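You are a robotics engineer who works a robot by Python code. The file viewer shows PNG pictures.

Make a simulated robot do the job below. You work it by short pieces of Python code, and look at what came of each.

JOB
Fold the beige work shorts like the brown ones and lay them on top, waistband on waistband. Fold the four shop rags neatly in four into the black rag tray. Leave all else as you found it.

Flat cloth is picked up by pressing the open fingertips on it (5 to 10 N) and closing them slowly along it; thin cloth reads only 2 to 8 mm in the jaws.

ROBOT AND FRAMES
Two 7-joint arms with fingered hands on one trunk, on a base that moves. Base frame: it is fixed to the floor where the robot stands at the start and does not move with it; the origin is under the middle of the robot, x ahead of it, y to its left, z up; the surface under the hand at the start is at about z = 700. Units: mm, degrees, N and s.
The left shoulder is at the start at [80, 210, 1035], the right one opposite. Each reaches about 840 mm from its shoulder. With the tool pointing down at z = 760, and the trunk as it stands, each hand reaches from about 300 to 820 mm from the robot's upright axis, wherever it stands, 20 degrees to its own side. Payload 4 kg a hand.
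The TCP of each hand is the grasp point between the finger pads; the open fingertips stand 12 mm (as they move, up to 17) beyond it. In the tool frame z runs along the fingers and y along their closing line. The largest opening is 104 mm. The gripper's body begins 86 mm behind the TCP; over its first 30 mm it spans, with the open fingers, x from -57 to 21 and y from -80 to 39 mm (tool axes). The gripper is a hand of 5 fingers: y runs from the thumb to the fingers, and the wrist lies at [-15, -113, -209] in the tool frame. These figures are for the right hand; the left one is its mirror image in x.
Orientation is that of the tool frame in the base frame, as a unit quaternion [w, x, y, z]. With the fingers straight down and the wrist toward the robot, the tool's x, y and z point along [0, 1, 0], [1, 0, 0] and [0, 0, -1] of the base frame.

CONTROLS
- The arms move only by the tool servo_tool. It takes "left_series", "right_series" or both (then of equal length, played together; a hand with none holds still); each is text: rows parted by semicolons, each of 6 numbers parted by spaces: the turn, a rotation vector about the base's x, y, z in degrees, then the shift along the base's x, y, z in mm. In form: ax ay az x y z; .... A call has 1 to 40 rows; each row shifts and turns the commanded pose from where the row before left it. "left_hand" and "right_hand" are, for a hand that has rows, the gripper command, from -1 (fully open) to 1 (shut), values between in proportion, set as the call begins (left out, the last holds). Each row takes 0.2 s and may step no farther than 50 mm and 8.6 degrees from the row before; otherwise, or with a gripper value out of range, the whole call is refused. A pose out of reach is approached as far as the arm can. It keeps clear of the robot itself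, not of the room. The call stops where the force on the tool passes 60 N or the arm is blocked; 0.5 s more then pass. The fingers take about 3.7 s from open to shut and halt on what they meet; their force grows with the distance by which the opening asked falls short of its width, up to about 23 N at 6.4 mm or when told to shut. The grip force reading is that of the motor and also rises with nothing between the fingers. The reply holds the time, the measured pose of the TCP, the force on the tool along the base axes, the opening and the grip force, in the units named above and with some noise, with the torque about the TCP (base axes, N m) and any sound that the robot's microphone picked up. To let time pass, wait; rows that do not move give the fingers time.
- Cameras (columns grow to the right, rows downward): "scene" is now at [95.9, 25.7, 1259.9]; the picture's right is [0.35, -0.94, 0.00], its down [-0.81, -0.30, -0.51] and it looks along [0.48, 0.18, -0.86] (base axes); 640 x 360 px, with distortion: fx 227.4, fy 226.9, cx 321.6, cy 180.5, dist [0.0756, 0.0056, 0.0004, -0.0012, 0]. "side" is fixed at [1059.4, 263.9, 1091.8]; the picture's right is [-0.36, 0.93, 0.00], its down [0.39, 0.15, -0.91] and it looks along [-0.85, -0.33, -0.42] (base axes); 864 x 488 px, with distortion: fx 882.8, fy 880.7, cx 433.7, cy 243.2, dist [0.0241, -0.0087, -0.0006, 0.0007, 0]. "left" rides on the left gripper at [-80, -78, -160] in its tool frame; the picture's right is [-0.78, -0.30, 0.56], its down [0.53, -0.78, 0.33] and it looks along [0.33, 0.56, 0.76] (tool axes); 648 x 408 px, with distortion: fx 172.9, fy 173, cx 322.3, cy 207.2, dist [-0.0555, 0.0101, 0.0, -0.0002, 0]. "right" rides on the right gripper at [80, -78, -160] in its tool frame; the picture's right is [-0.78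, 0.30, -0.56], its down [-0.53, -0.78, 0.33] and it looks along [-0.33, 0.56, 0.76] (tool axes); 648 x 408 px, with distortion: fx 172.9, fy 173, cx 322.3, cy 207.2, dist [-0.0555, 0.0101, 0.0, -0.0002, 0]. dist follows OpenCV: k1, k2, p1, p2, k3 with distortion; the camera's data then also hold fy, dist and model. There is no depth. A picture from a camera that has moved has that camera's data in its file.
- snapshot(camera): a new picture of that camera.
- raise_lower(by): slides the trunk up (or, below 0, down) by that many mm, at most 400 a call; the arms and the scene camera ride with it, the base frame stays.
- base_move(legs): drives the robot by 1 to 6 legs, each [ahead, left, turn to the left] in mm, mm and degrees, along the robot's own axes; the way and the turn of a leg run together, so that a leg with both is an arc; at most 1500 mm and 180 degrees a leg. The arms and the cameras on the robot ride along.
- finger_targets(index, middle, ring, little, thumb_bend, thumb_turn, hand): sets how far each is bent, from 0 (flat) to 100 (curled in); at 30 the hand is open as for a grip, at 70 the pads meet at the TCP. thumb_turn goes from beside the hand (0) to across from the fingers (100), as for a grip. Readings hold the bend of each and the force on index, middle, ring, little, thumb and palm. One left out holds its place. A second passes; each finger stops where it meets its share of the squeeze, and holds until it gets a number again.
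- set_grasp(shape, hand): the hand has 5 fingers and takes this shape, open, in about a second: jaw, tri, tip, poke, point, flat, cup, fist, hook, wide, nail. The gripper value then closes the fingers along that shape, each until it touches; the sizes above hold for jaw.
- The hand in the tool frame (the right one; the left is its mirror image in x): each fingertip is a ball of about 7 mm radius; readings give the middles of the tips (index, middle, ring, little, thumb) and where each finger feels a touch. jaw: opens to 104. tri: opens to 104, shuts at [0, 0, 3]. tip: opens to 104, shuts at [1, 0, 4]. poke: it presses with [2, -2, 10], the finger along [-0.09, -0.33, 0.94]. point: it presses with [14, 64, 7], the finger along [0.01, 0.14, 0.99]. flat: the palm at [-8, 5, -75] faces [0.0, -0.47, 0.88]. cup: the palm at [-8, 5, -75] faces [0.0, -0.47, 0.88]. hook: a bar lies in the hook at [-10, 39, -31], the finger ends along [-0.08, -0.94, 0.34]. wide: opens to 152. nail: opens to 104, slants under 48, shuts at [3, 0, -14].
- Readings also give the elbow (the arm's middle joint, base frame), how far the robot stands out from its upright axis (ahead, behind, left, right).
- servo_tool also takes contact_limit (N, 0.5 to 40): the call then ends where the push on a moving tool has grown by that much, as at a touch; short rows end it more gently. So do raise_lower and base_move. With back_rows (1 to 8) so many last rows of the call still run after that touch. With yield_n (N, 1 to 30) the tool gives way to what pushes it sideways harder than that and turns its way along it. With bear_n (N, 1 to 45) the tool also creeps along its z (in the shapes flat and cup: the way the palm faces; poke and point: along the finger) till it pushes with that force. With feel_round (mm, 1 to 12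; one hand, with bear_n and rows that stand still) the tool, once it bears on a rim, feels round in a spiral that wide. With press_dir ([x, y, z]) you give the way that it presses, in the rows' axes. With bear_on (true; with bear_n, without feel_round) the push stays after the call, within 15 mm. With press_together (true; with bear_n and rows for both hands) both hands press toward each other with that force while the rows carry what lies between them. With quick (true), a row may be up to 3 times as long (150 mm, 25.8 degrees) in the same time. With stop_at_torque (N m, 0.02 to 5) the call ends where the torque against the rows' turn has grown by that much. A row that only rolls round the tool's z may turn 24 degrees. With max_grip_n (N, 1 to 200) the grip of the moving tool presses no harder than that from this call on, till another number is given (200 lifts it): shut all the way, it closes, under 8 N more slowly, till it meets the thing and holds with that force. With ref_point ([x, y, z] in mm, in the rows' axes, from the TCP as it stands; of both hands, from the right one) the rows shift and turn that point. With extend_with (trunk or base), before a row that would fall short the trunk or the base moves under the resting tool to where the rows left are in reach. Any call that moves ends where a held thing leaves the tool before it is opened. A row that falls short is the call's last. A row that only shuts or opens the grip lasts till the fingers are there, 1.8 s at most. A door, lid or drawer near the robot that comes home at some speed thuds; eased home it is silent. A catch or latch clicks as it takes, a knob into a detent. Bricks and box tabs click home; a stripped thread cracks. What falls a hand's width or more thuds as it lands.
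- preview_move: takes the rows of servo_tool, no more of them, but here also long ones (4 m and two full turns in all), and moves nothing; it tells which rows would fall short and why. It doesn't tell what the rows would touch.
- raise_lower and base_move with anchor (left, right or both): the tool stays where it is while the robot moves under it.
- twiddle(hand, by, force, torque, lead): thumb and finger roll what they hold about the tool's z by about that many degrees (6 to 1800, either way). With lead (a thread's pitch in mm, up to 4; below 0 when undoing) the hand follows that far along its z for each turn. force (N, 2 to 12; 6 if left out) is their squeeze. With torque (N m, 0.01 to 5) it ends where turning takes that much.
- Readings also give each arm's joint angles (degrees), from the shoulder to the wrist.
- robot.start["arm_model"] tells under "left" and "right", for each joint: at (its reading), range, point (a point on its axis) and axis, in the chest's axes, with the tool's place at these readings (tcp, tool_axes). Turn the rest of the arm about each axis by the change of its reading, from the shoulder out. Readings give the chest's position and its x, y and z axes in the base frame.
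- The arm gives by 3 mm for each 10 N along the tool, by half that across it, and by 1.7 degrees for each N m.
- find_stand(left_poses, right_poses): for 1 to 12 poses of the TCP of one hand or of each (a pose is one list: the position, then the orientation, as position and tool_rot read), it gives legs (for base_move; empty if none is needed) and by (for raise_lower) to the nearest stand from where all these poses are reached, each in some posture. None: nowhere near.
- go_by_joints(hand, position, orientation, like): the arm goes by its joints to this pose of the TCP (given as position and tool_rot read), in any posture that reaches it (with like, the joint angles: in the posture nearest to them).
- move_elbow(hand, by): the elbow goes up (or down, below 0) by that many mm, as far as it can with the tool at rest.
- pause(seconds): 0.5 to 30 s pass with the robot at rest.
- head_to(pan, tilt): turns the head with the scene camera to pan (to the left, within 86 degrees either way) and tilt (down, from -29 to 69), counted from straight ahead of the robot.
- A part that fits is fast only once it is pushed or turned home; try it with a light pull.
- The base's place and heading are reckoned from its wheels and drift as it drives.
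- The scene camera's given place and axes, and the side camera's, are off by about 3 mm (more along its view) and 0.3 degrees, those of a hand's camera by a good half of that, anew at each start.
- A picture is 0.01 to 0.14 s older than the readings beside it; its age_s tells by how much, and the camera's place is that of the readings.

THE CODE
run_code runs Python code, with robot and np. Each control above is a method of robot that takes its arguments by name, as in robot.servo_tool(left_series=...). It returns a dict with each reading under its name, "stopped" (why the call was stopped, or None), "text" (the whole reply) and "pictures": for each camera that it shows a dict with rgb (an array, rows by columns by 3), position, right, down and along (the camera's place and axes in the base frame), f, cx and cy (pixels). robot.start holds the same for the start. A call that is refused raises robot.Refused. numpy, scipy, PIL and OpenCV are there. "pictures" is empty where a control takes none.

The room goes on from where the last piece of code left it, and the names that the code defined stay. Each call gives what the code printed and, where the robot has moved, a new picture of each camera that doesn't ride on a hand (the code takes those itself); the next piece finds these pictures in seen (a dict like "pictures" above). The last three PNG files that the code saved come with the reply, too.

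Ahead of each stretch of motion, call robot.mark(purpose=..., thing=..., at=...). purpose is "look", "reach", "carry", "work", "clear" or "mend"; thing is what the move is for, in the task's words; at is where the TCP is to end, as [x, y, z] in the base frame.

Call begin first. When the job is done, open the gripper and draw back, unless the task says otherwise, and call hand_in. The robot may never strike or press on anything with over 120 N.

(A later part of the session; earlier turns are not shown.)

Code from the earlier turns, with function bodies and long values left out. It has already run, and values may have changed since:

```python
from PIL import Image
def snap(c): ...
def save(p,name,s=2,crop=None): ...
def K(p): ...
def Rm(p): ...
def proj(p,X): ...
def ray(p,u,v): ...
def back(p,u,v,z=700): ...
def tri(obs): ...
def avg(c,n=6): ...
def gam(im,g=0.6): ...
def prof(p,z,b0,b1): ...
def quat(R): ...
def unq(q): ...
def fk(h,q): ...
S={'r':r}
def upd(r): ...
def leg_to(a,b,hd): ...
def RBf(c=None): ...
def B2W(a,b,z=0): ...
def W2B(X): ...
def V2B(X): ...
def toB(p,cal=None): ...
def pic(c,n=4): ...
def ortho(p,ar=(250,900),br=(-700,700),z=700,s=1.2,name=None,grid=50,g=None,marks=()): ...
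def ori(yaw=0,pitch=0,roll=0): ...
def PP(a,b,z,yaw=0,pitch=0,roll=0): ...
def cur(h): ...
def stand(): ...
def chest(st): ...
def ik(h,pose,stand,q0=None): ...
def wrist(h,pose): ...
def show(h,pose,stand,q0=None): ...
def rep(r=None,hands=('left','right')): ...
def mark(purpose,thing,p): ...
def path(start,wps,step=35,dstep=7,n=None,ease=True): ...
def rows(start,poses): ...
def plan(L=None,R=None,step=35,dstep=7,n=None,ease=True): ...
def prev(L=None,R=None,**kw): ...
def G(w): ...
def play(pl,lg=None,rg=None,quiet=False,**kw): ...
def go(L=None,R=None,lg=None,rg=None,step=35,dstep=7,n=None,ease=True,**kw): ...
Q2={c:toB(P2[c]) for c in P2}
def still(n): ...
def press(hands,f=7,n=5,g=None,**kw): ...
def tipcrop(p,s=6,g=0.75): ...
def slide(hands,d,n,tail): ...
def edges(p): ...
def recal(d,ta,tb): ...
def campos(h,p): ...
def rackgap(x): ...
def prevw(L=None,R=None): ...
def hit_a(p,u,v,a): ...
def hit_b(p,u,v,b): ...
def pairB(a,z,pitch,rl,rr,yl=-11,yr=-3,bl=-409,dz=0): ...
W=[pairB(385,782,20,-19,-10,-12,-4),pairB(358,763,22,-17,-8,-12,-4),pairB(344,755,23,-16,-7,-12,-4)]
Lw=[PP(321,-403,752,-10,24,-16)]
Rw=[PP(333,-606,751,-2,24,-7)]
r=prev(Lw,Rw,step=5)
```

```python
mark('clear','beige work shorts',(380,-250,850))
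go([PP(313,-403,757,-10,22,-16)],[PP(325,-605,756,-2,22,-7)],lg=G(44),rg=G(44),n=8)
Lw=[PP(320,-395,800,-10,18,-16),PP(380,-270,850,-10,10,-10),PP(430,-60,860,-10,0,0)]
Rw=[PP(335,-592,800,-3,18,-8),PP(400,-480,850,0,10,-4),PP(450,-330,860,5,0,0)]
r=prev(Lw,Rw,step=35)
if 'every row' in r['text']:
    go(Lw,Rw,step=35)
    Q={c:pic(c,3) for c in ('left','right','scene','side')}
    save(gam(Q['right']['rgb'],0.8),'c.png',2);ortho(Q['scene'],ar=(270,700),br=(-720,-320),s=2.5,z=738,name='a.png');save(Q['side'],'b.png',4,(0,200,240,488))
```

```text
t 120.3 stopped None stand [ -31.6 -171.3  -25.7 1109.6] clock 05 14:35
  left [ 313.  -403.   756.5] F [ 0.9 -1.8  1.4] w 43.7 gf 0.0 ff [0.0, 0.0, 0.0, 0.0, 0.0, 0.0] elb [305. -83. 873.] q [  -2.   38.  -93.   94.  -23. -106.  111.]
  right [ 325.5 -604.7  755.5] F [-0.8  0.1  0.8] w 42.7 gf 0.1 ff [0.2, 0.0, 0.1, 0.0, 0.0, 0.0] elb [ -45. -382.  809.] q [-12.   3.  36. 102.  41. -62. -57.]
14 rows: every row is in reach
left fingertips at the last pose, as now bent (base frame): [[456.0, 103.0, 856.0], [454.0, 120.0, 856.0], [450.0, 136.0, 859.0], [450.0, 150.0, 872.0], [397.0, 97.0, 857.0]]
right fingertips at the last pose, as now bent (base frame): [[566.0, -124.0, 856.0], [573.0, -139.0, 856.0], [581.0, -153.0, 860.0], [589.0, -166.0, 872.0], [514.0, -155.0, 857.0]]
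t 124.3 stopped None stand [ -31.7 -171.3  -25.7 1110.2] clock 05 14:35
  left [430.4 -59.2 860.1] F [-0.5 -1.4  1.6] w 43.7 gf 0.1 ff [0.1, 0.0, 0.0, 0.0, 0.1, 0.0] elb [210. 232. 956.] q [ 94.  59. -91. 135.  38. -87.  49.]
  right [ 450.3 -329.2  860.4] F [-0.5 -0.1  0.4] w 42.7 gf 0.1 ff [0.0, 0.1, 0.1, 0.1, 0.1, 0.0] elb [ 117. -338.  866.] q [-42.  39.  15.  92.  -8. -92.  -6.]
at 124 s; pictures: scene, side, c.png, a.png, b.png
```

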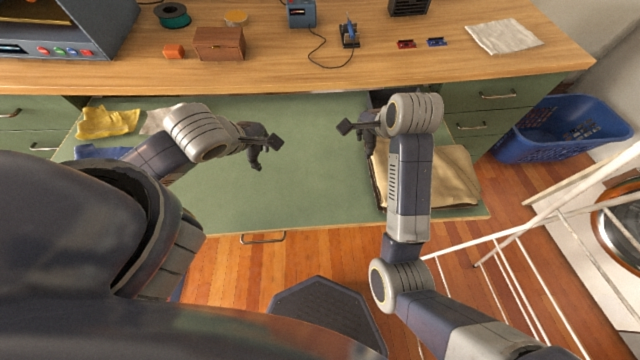

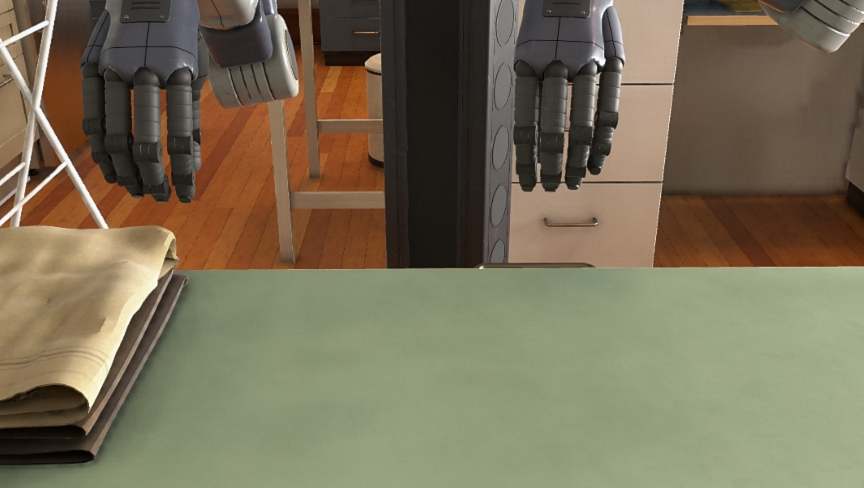

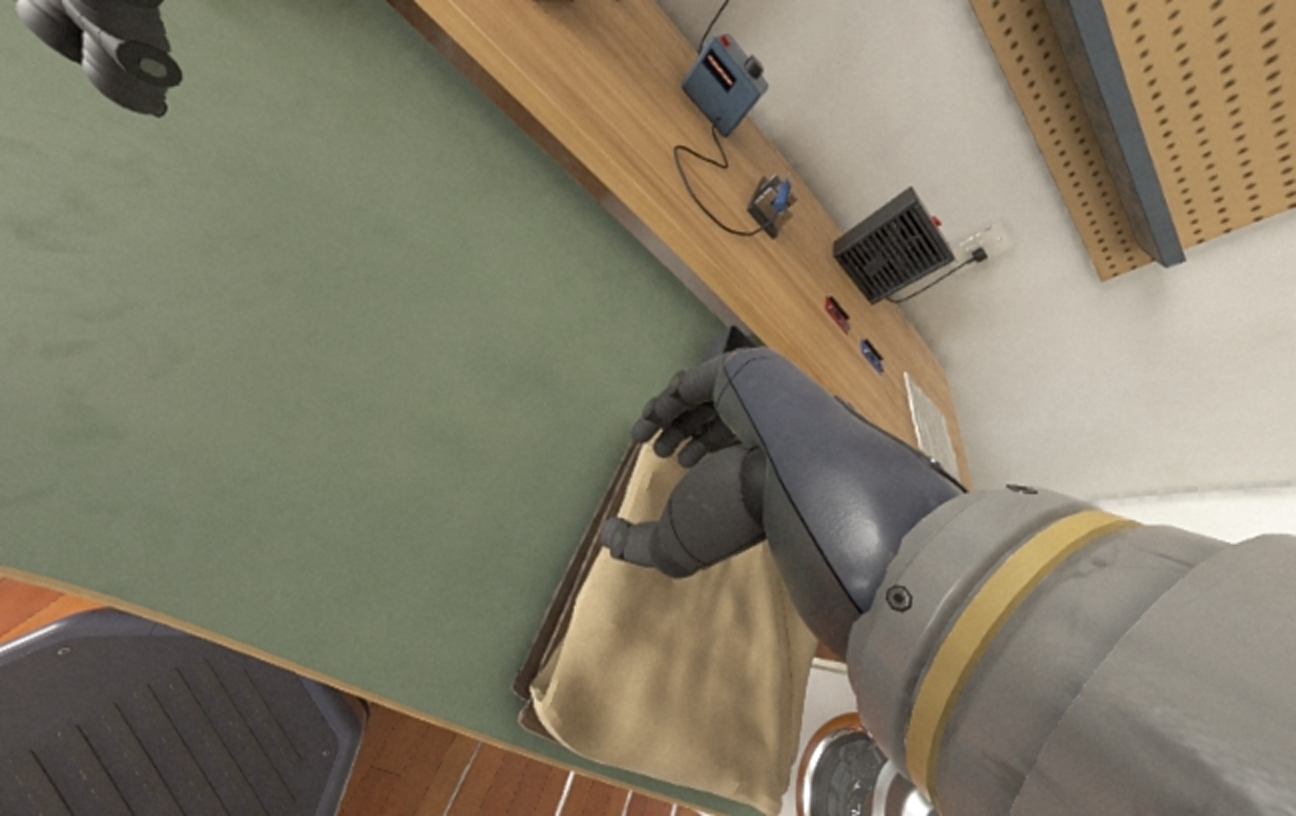

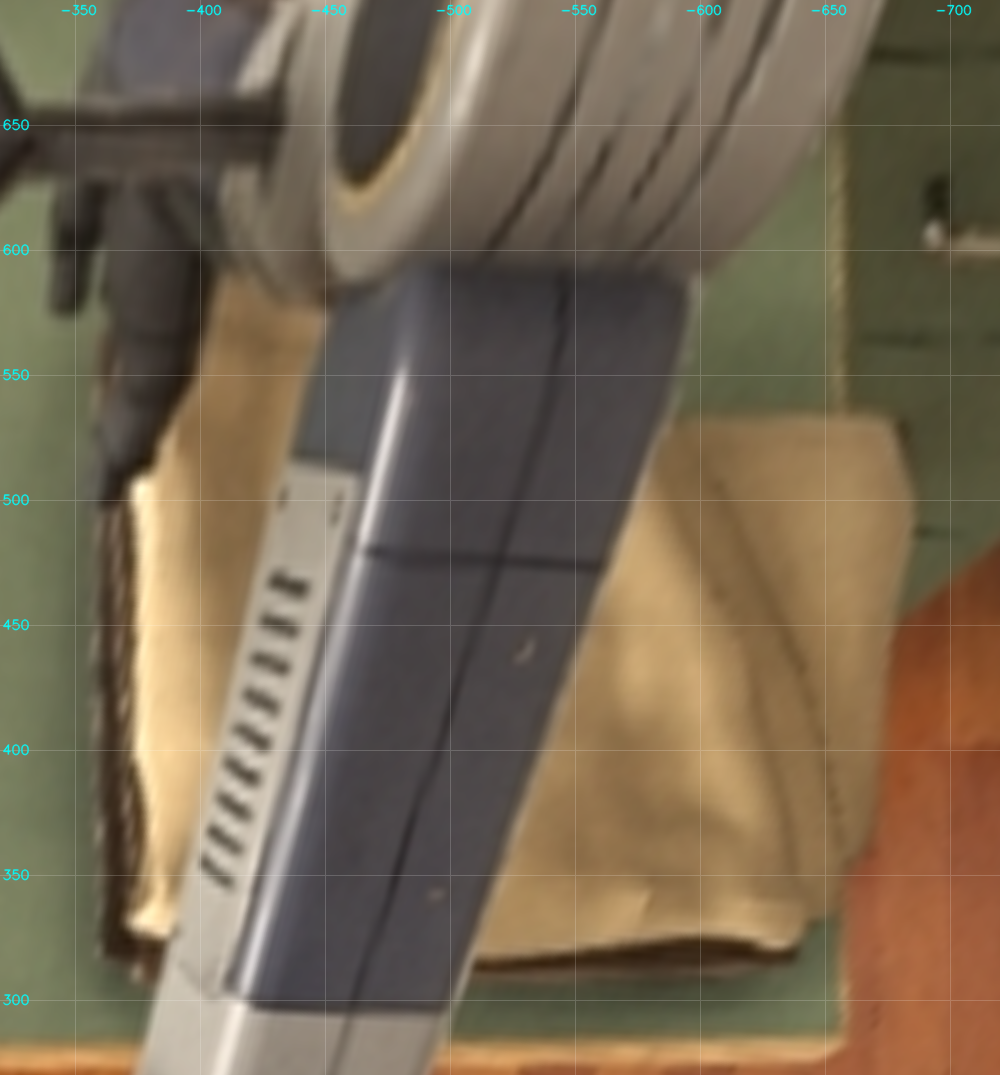

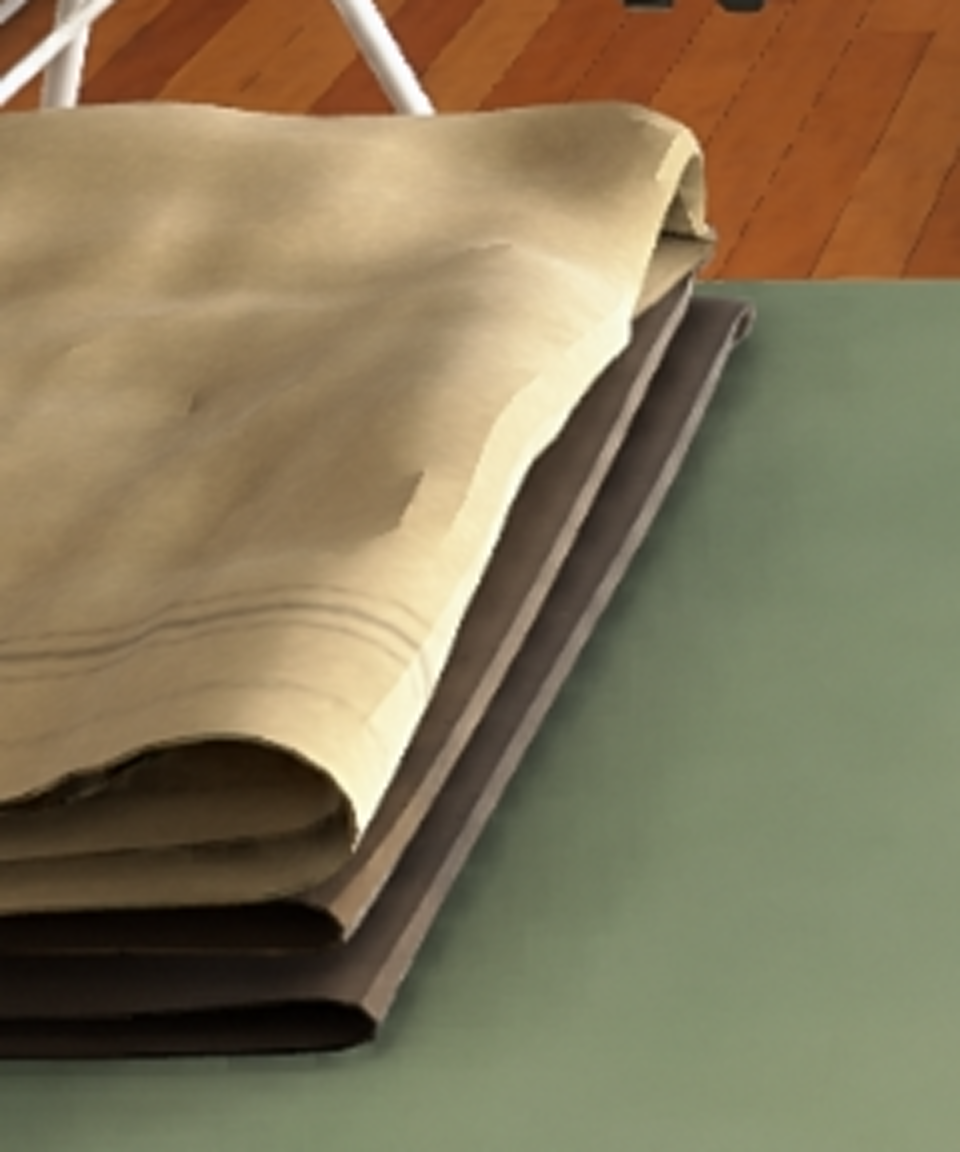

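```python
mark('reach','blue shop rag',(545,470,720))
upd(robot.base_move(legs=[leg_to(50,-40,0)]));rep()
upd(robot.head_to(pan=0,tilt=59))
Q={c:pic(c,4) for c in ('left','right','scene','side')}
ortho(Q['scene'],name='a.png');ortho(Q['left'],ar=(250,900),br=(-100,700),s=1.8,name='b.png');save(Q['scene'],'c.png',3)
```

```text
t 126.5 stopped None stand [  50.5  -36.4    0.7 1110.2] clock 05 14:42
  left [418.5 264.8 859.3] F [1.1 0.  0. ] w 43.7 gf 0.0 ff [0.0, 0.0, 0.0, 0.0, 0.0, 0.0] elb [ 93. 429. 955.] q [ 94.  59. -91. 135.  37. -87.  49.]
  right [554.9  30.8 860.4] F [-1.4 -0.4 -1. ] w 42.7 gf 0.0 ff [0.1, 0.1, 0.1, 0.0, 0.0, 0.0] elb [ 260. -124.  866.] q [-42.  39.  15.  92.  -8. -92.  -6.]
at 128 s; pictures: scene, side, a.png, b.png, c.png
```

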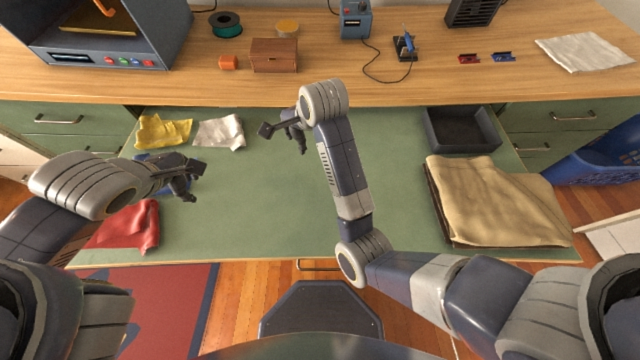

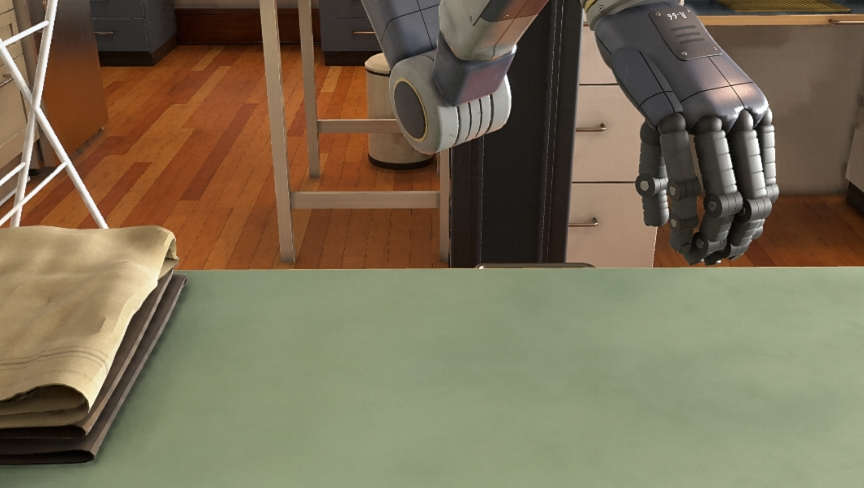

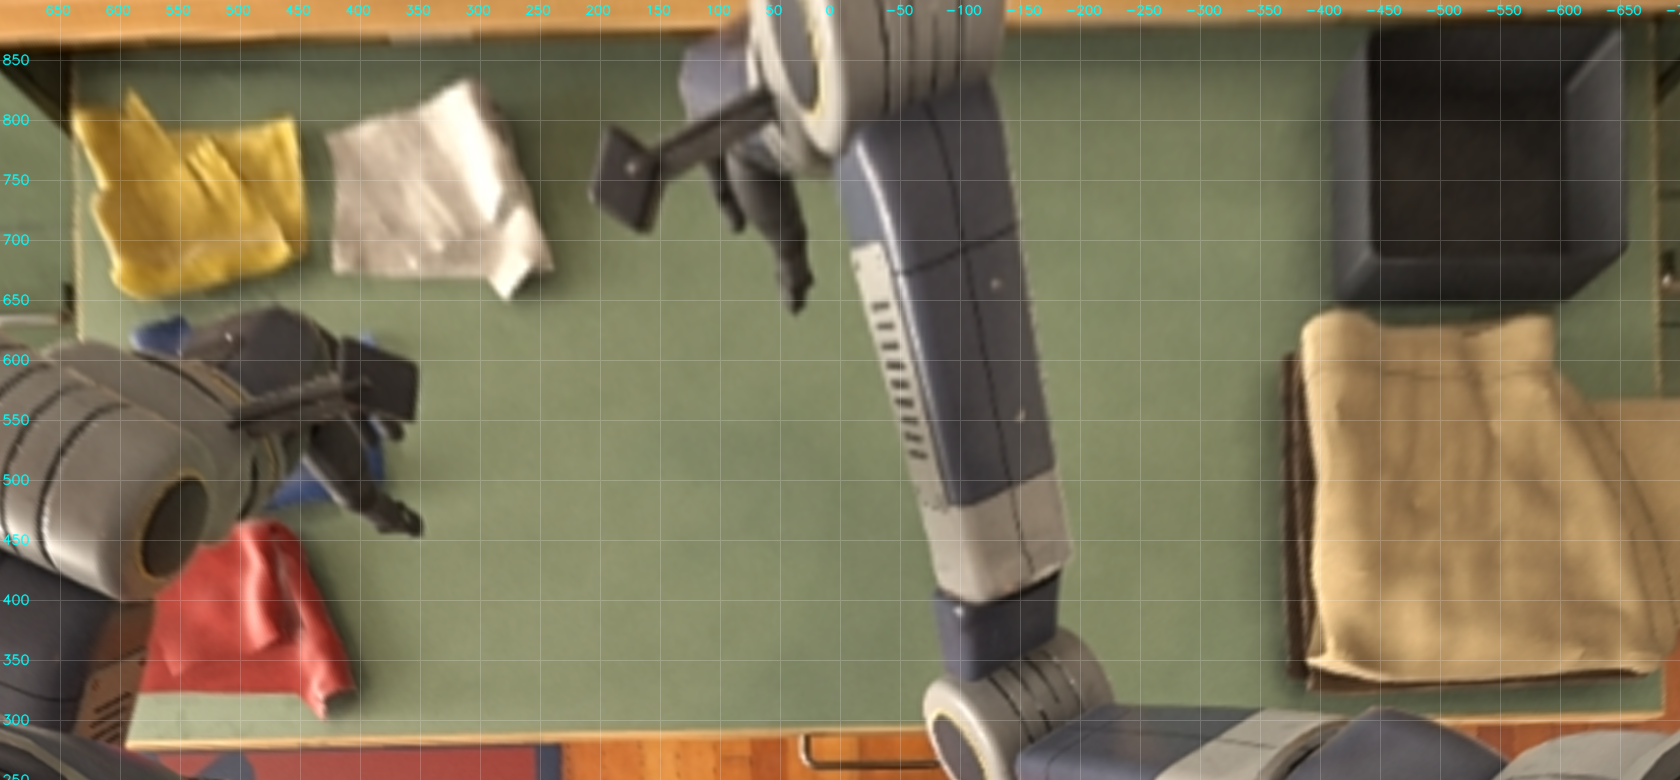

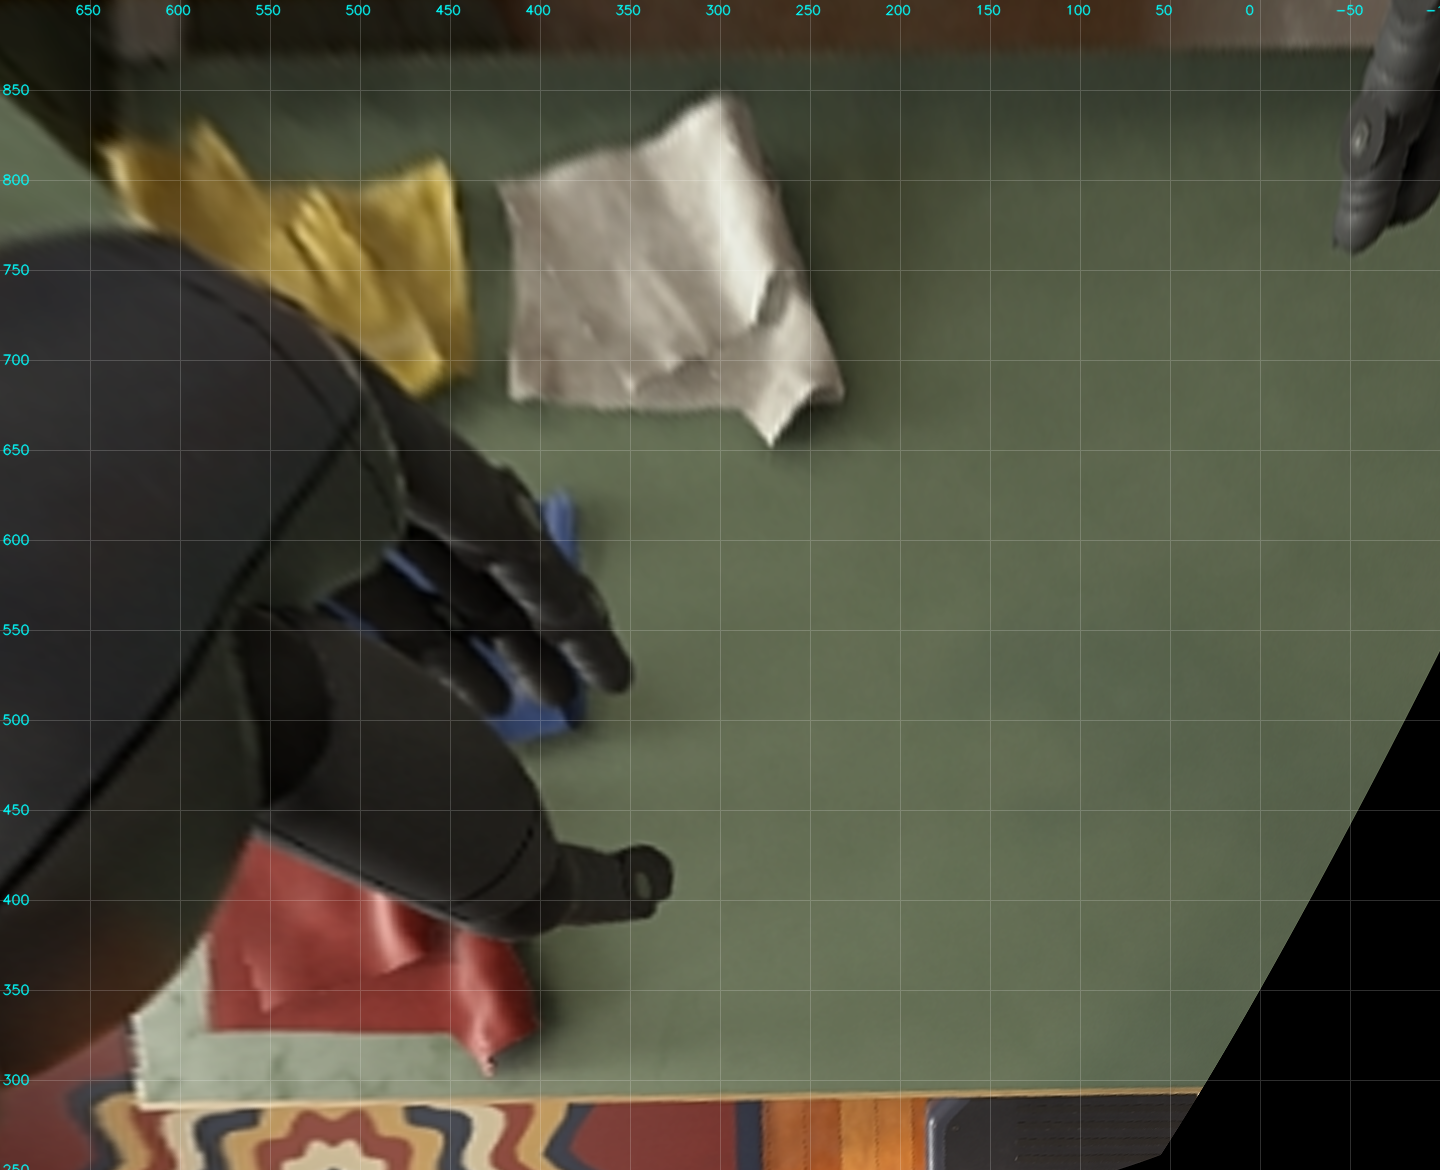

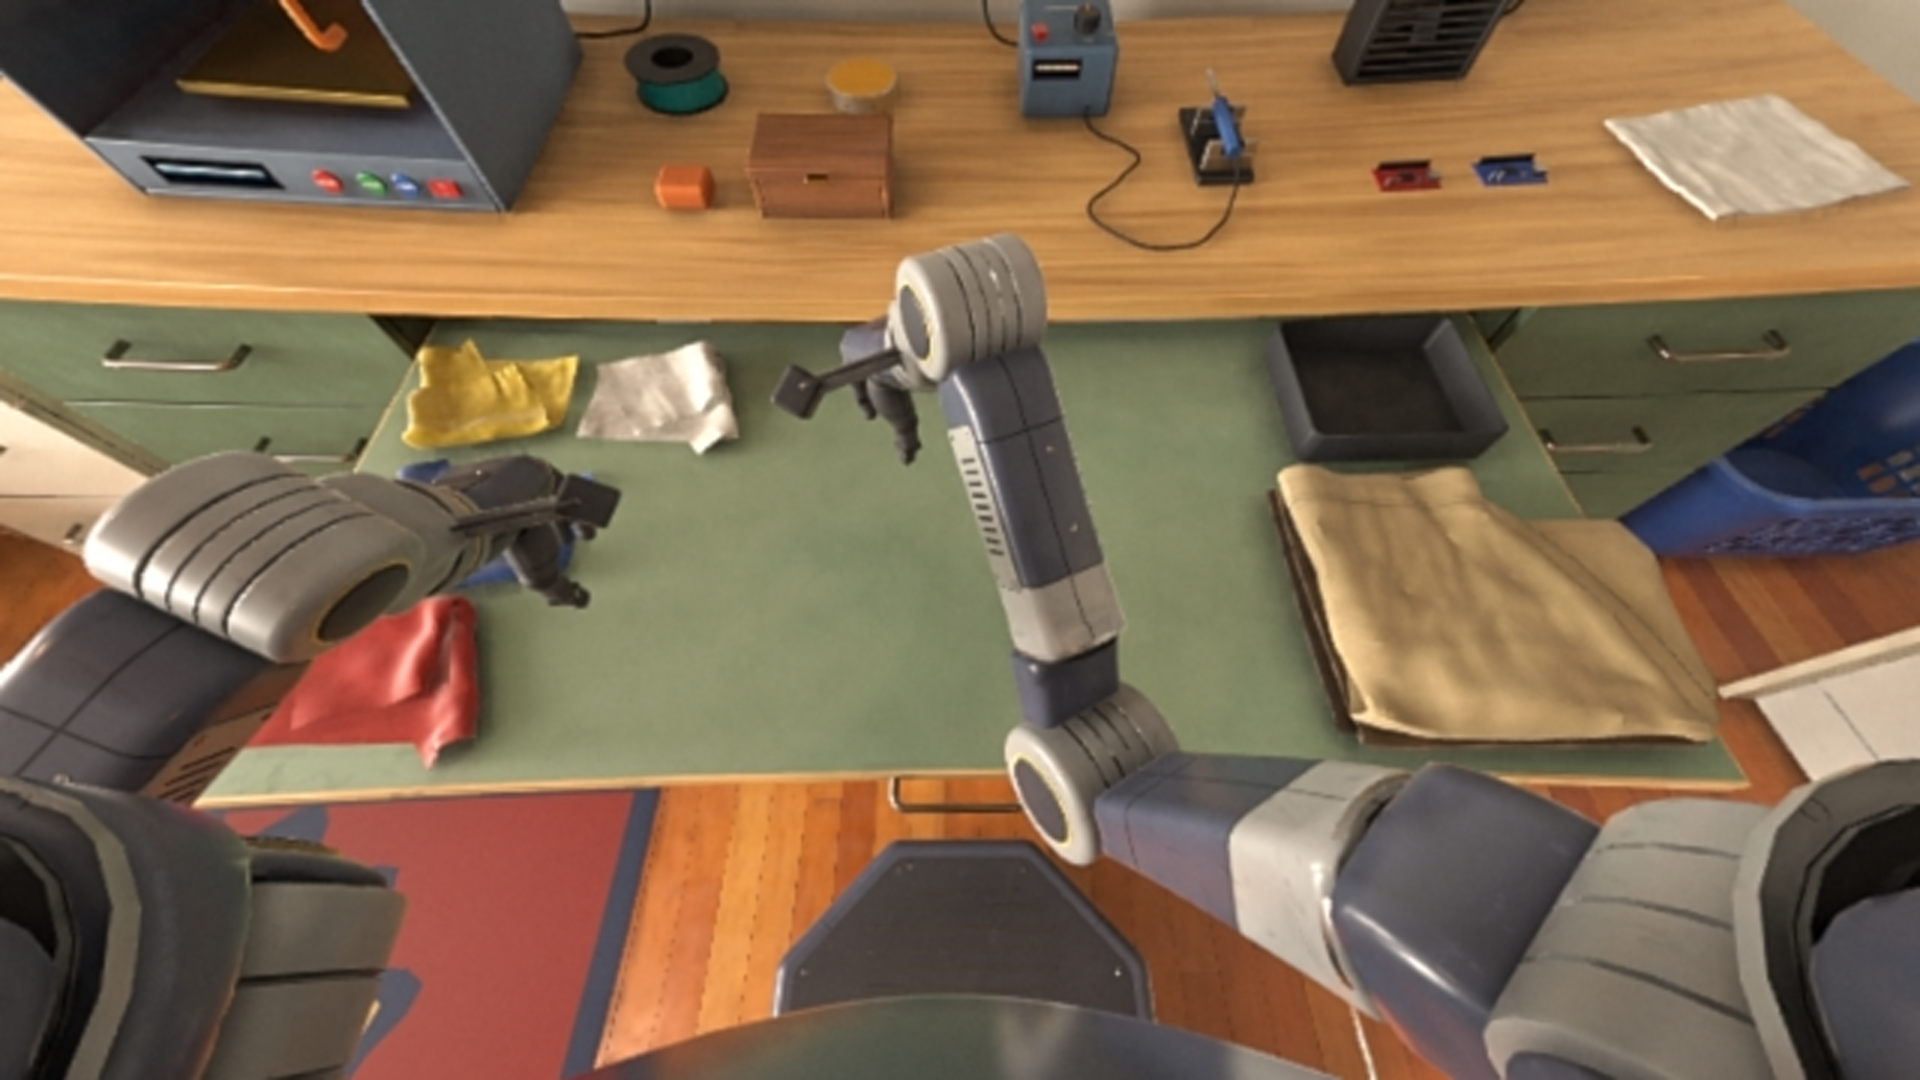

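```python
recal(0.92,1.5,-3);rep()
Q={c:(toB(Q[c]['raw']) if c!='side' else Q[c]) for c in Q}
Image.fromarray(np.hstack([ortho(Q2[c],ar=(440,680),br=(340,620),s=3,z=704,g=0.6,grid=20) for c in ('left','right')])).save('a.png')
ortho(Q['scene'],name='b.png')
Lpre=[PP(490,400,810,-45),PP(540,468,750,-75),PP(540,468,718,-75)]
Ldr=[PP(540,468,713,-75),PP(540,330,713,-70),PP(530,160,713,-25),PP(512,10,713,15)]
Rw=[PP(520,-220,850,10,0,0)]
prevw(Lpre+Ldr,Rw*7)
ql=np.array(S['r']['left_joint angles'])
for l in Lpre+Ldr: ql=show('left',l,stand(),ql)
```

```text
t 127.7 stopped None stand [  48.5  -34.1   -0.2 1110.2] clock 05 16:05
  left [421.3 260.5 859.6] F [ 1.3 -0.2 -0.1] w 43.7 gf 0.2 ff [0.1, 0.1, 0.1, 0.1, 0.0, 0.0] elb [ 98. 430. 955.] q [ 94.  59. -91. 135.  37. -87.  49.]
  right [553.9  24.3 860.4] F [-1.6  0.6 -1.3] w 42.7 gf 0.0 ff [0.1, 0.1, 0.0, 0.0, 0.1, 0.0] elb [ 257. -125.  866.] q [-42.  39.  15.  92.  -8. -92.  -6.]
every row is in reach
left [490. 400. 810.] err 0.0 q [ 83.  57. -65.  78.  83. -85. -60.] elb [139. 420. 939.] wr [ 420.  491. 1019.] d 441
left [540. 468. 750.] err 0.0 q [  53.   71.  -60.   15.   90.  -95. -116.] elb [ 284.  407. 1005.] wr [525. 582. 959.] d 589
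left [540. 468. 718.] err 0.2 q [  48.   71.  -60.    4.   91.  -93. -123.] elb [ 304.  393. 1004.] wr [525. 581. 927.] d 598
left [540. 468. 713.] err 1.4 q [  48.   71.  -60.    4.   91.  -92. -123.] elb [ 303.  392. 1002.] wr [524. 580. 923.] d 600
left [540. 330. 713.] err 0.0 q [ 63.  52. -65.  57.  83. -84. -86.] elb [219. 389. 922.] wr [515. 442. 922.] d 508
left [530. 160. 713.] err 0.0 q [ 61.  18. -63.  98.  29. -71. -20.] elb [152. 255. 822.] wr [433. 222. 922.] d 364
left [512.  10. 713.] err 0.0 q [ 17.  22. -64.  95. -13. -88.  62.] elb [223. 221. 830.] wr [398.  -5. 922.] d 376
at 128 s; pictures: scene, side, a.png, b.png
```

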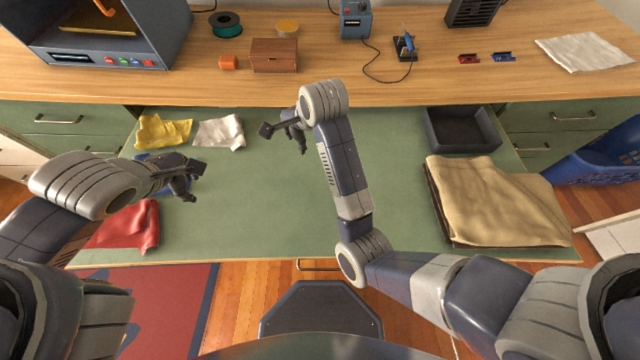

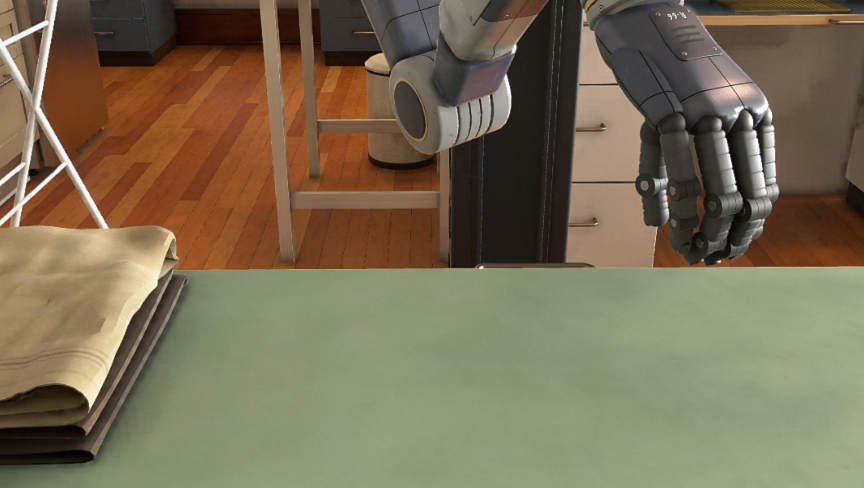

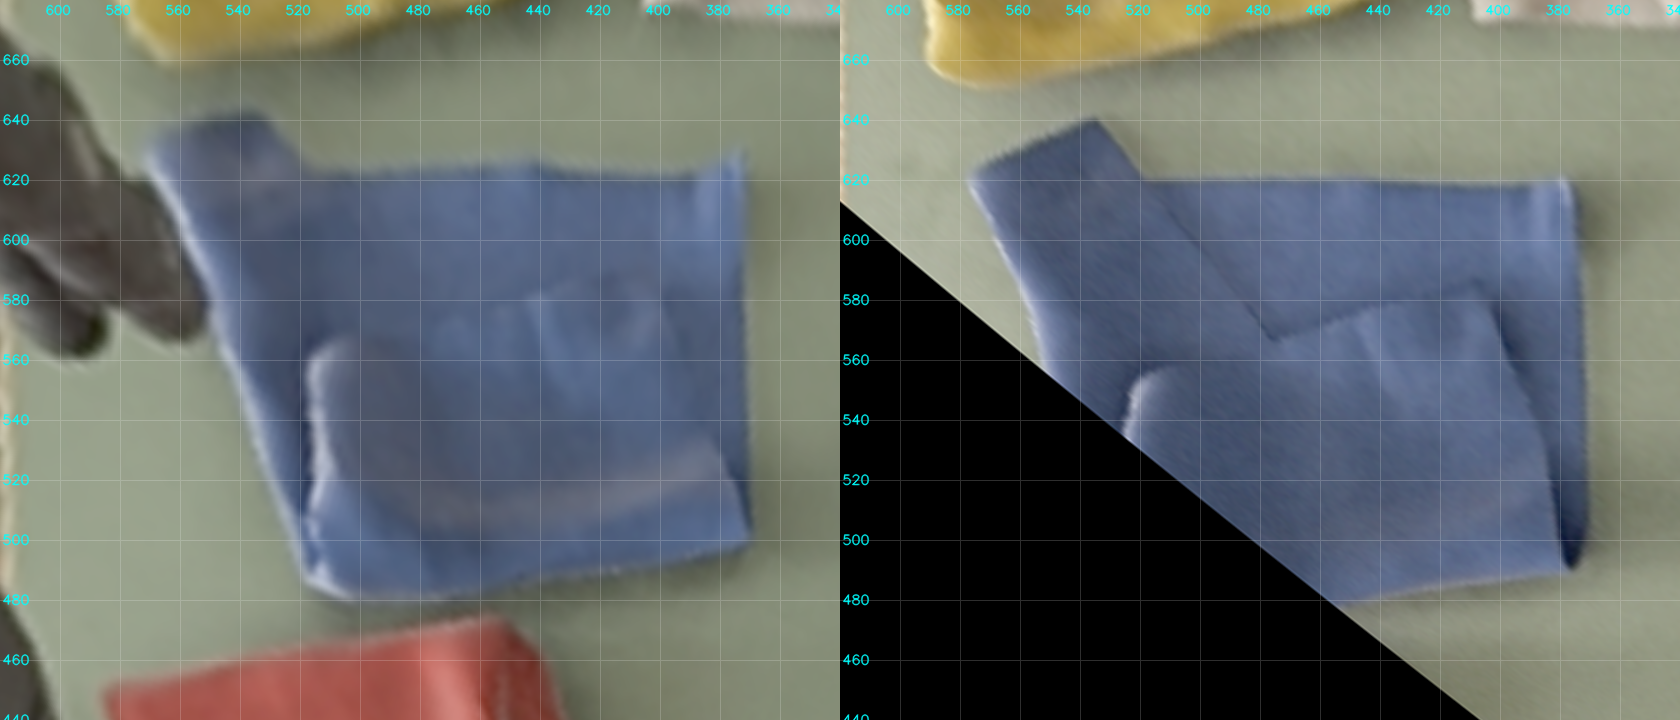

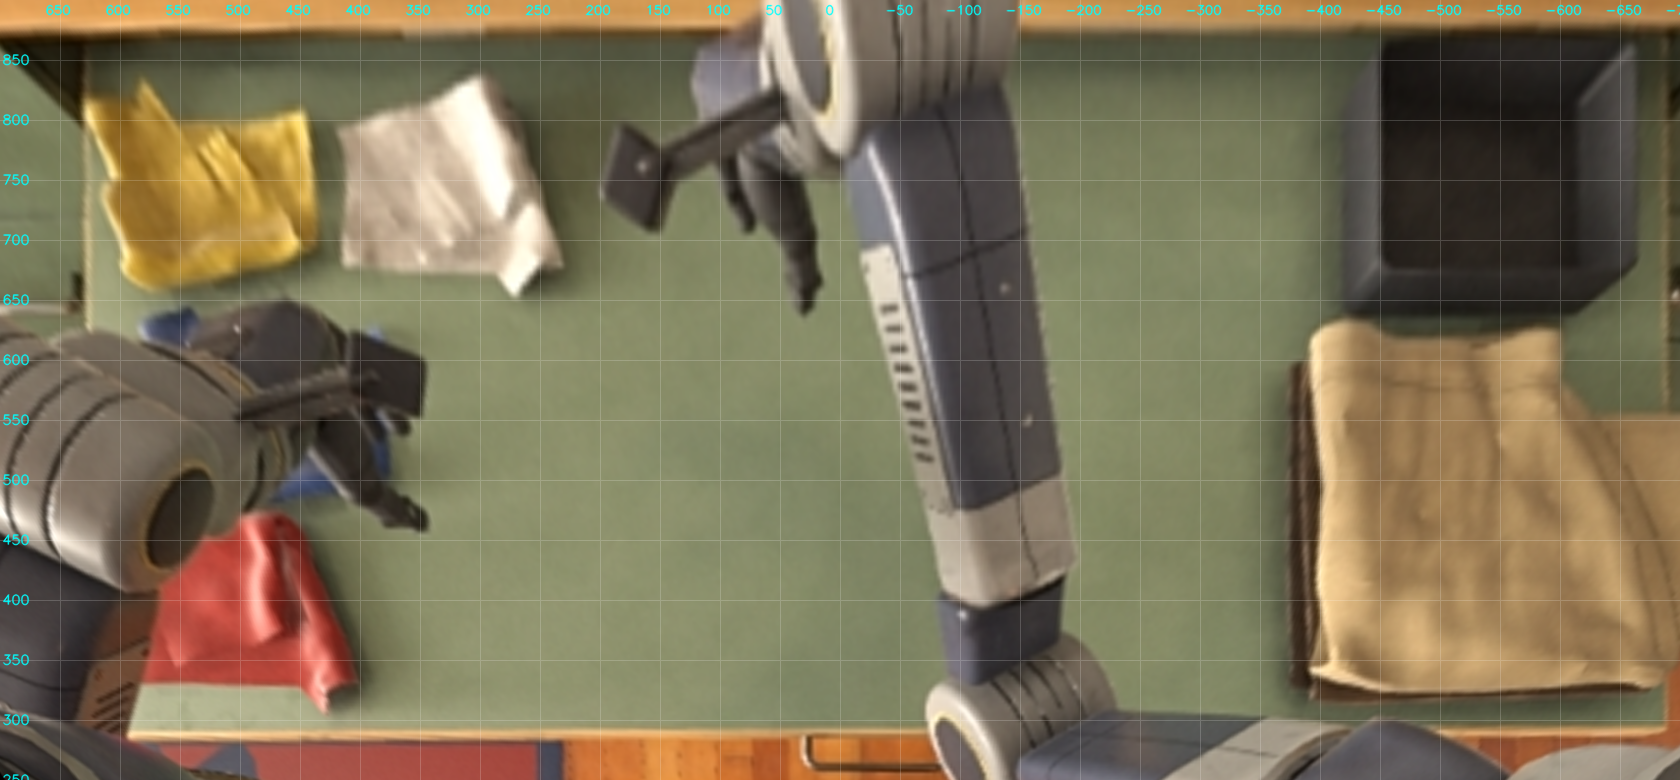

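```python
mark('reach','blue shop rag',(548,442,713))
Lpre=[PP(500,390,805,-38),PP(546,440,745,-55),PP(548,442,715,-55)]
Rw=[PP(540,-130,850,12,0,0),PP(530,-260,830,0,0,0)]
go(Lpre,Rw,lg=G(64),rg=G(60),step=28)
press(('left',),5,4)
mark('carry','blue shop rag',(532,-2,713))
z=cur('left')[0][2]
Ldr=[PP(548,330,z,-53),PP(538,180,z,-22),PP(533,60,z,18),PP(532,-2,z,35)]
go(Ldr,step=20,dstep=5,bear_n=5,press_dir=[0,0,-1])
Q={c:pic(c,3) for c in ('left','right','scene','side')}
Image.fromarray(np.hstack([ortho(Q[c],ar=(360,660),br=(-130,150),s=2.2,z=704,g=0.6,grid=20) for c in ('left','right','side')])).save('a.png')
```

```text
t 131.0 stopped None stand [  48.5  -34.1   -0.2 1110.5] clock 05 16:06
  left [547.9 442.1 714.9] F [1.3 0.5 2.7] w 65.3 gf 0.0 ff [0.0, 0.1, 0.0, 0.0, 0.0, 0.0] elb [219. 428. 975.] q [ 67.  64. -77.  41. 101. -76. -90.]
  right [ 529.9 -260.3  829.9] F [-0.8  0.5 -0.1] w 61.0 gf 0.0 ff [0.1, 0.0, 0.0, 0.0, 0.0, 0.0] elb [ 215. -200.  826.] q [-22.  22.  32. 114.  -3. -96. -15.]
t 132.3 stopped None stand [  48.5  -34.1   -0.2 1110.4] clock 05 16:06
  left [547.6 442.2 713.7] F [1.2 0.7 5.3] w 62.4 gf 0.1 ff [0.1, 0.1, 0.1, 0.1, 0.0, 0.0] elb [219. 428. 974.] q [ 67.  64. -77.  41. 100. -75. -90.]
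t 138.6 stopped None stand [  48.5  -34.1   -0.2 1110.5] clock 05 16:06
  left [531.1  -3.1 713.9] F [1.3 0.5 6.2] w 65.8 gf 0.1 ff [0.0, 0.0, 0.0, 0.0, 0.0, 0.1] elb [289. 203. 856.] q [   4.   34.  -63.   84.   -8. -100.   88.]
at 139 s; pictures: scene, side, a.png
```

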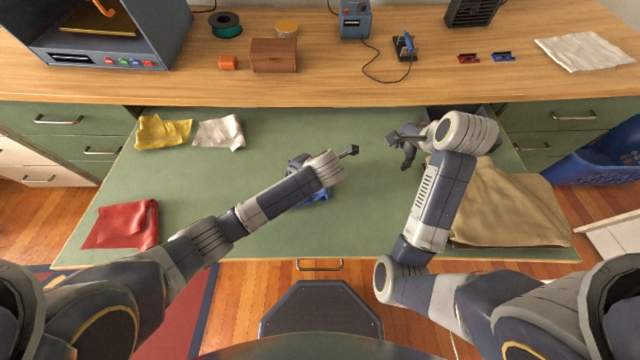

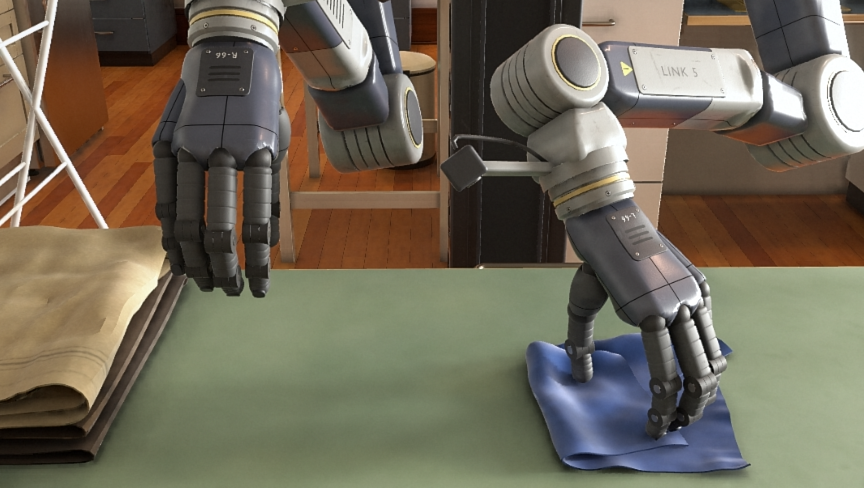

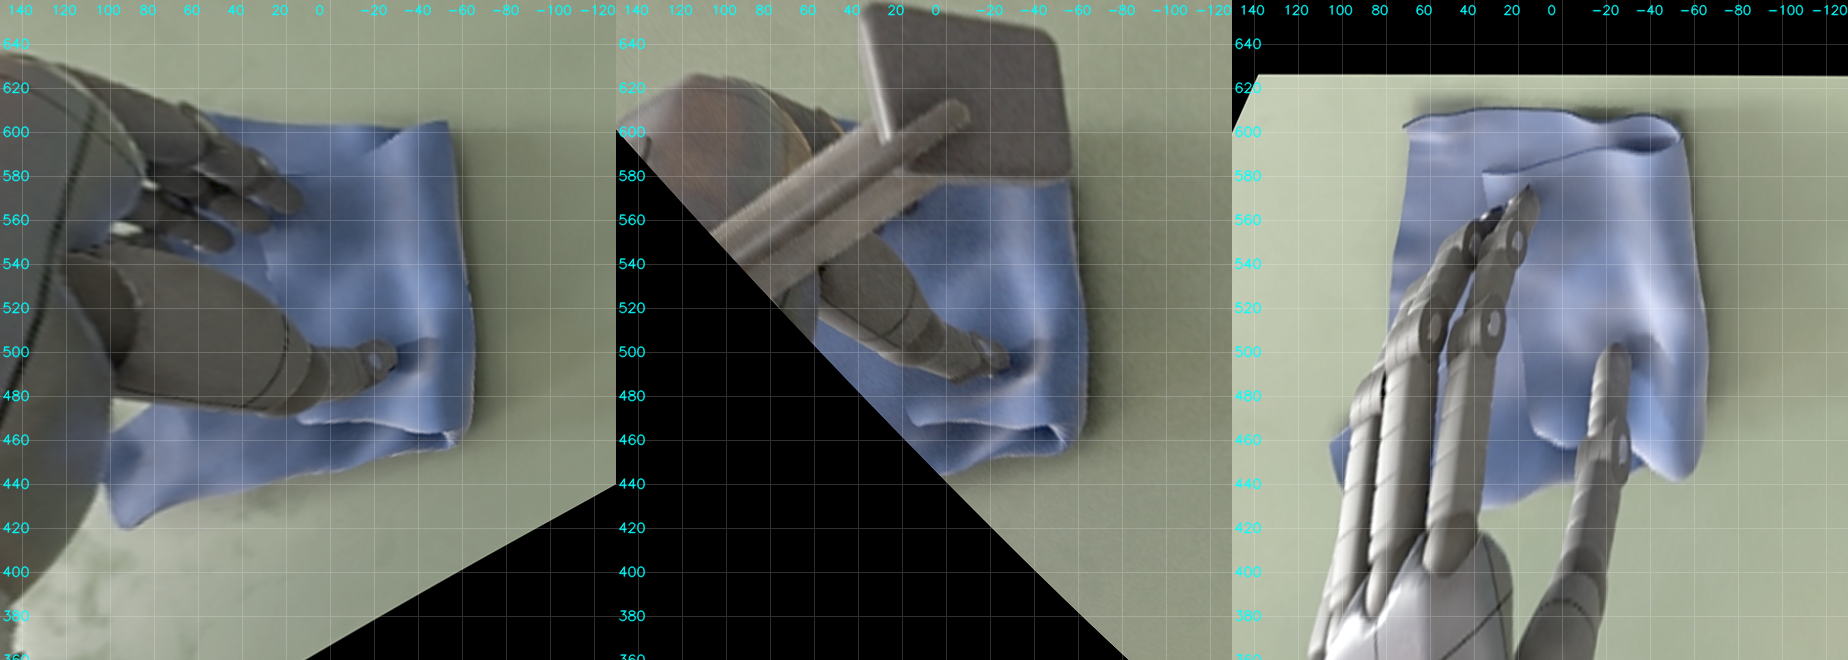

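```python
mark('reach','blue shop rag',(528,165,690))
go([PP(530,5,740,30),PP(526,90,755,-30),PP(524,172,730,-90)],[PP(530,-200,810,3),PP(528,-80,770,8,0,-4)],step=30,rg=G(60))
upd(robot.set_grasp(shape='flat',hand='left'))
print(S['r']['left_fingertips'],S['r']['right_fingertips'])
def tips(h,pose=None):
    pose=pose or cur(h);return pose[0]+pose[1].apply(np.array(S['r'][h+'_fingertips']))
print(tips('left'))
Q={c:pic(c,3) for c in ('left','right','scene','side')}
Image.fromarray(np.hstack([ortho(Q[c],ar=(360,660),br=(-130,150),s=2.2,z=703,g=0.6,grid=20) for c in ('left','right','side')])).save('a.png')
```

```text
t 143.3 stopped None stand [  48.6  -34.2   -0.2 1110.7] clock 05 16:07
  left [524.4 172.9 728.9] F [ 1.3 -1.5  1.4] w 64.5 gf 0.0 ff [0.0, 0.1, 0.0, 0.1, 0.0, 0.0] elb [250. 378. 924.] q [ 55.  52. -77.  74.  87. -81. -78.]
  right [527.5 -78.1 769.8] F [-1.5 -0.7  0.6] w 61.0 gf 0.2 ff [0.0, 0.0, 0.0, 0.0, 0.1, 0.1] elb [ 181. -191.  820.] q [-43.  18.  17. 102. -18. -84.  11.]
[[-10.7, 91.3, -19.1], [10.3, 99.9, -13.0], [31.3, 92.6, -19.6], [53.2, 71.2, -30.7], [-47.3, 53.3, -45.6]] [[5.4, 37.1, 4.2], [-11.0, 37.0, 4.2], [-27.6, 36.4, -0.2], [-42.9, 40.7, -11.9], [0.0, -37.3, 4.6]]
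[[513.9  81.4 748.6]
 [535.   72.8 742.5]
 [555.9  80.2 749.1]
 [577.8 101.7 760.1]
 [477.2 119.4 774.8]]
at 144 s; pictures: scene, side, a.png
```

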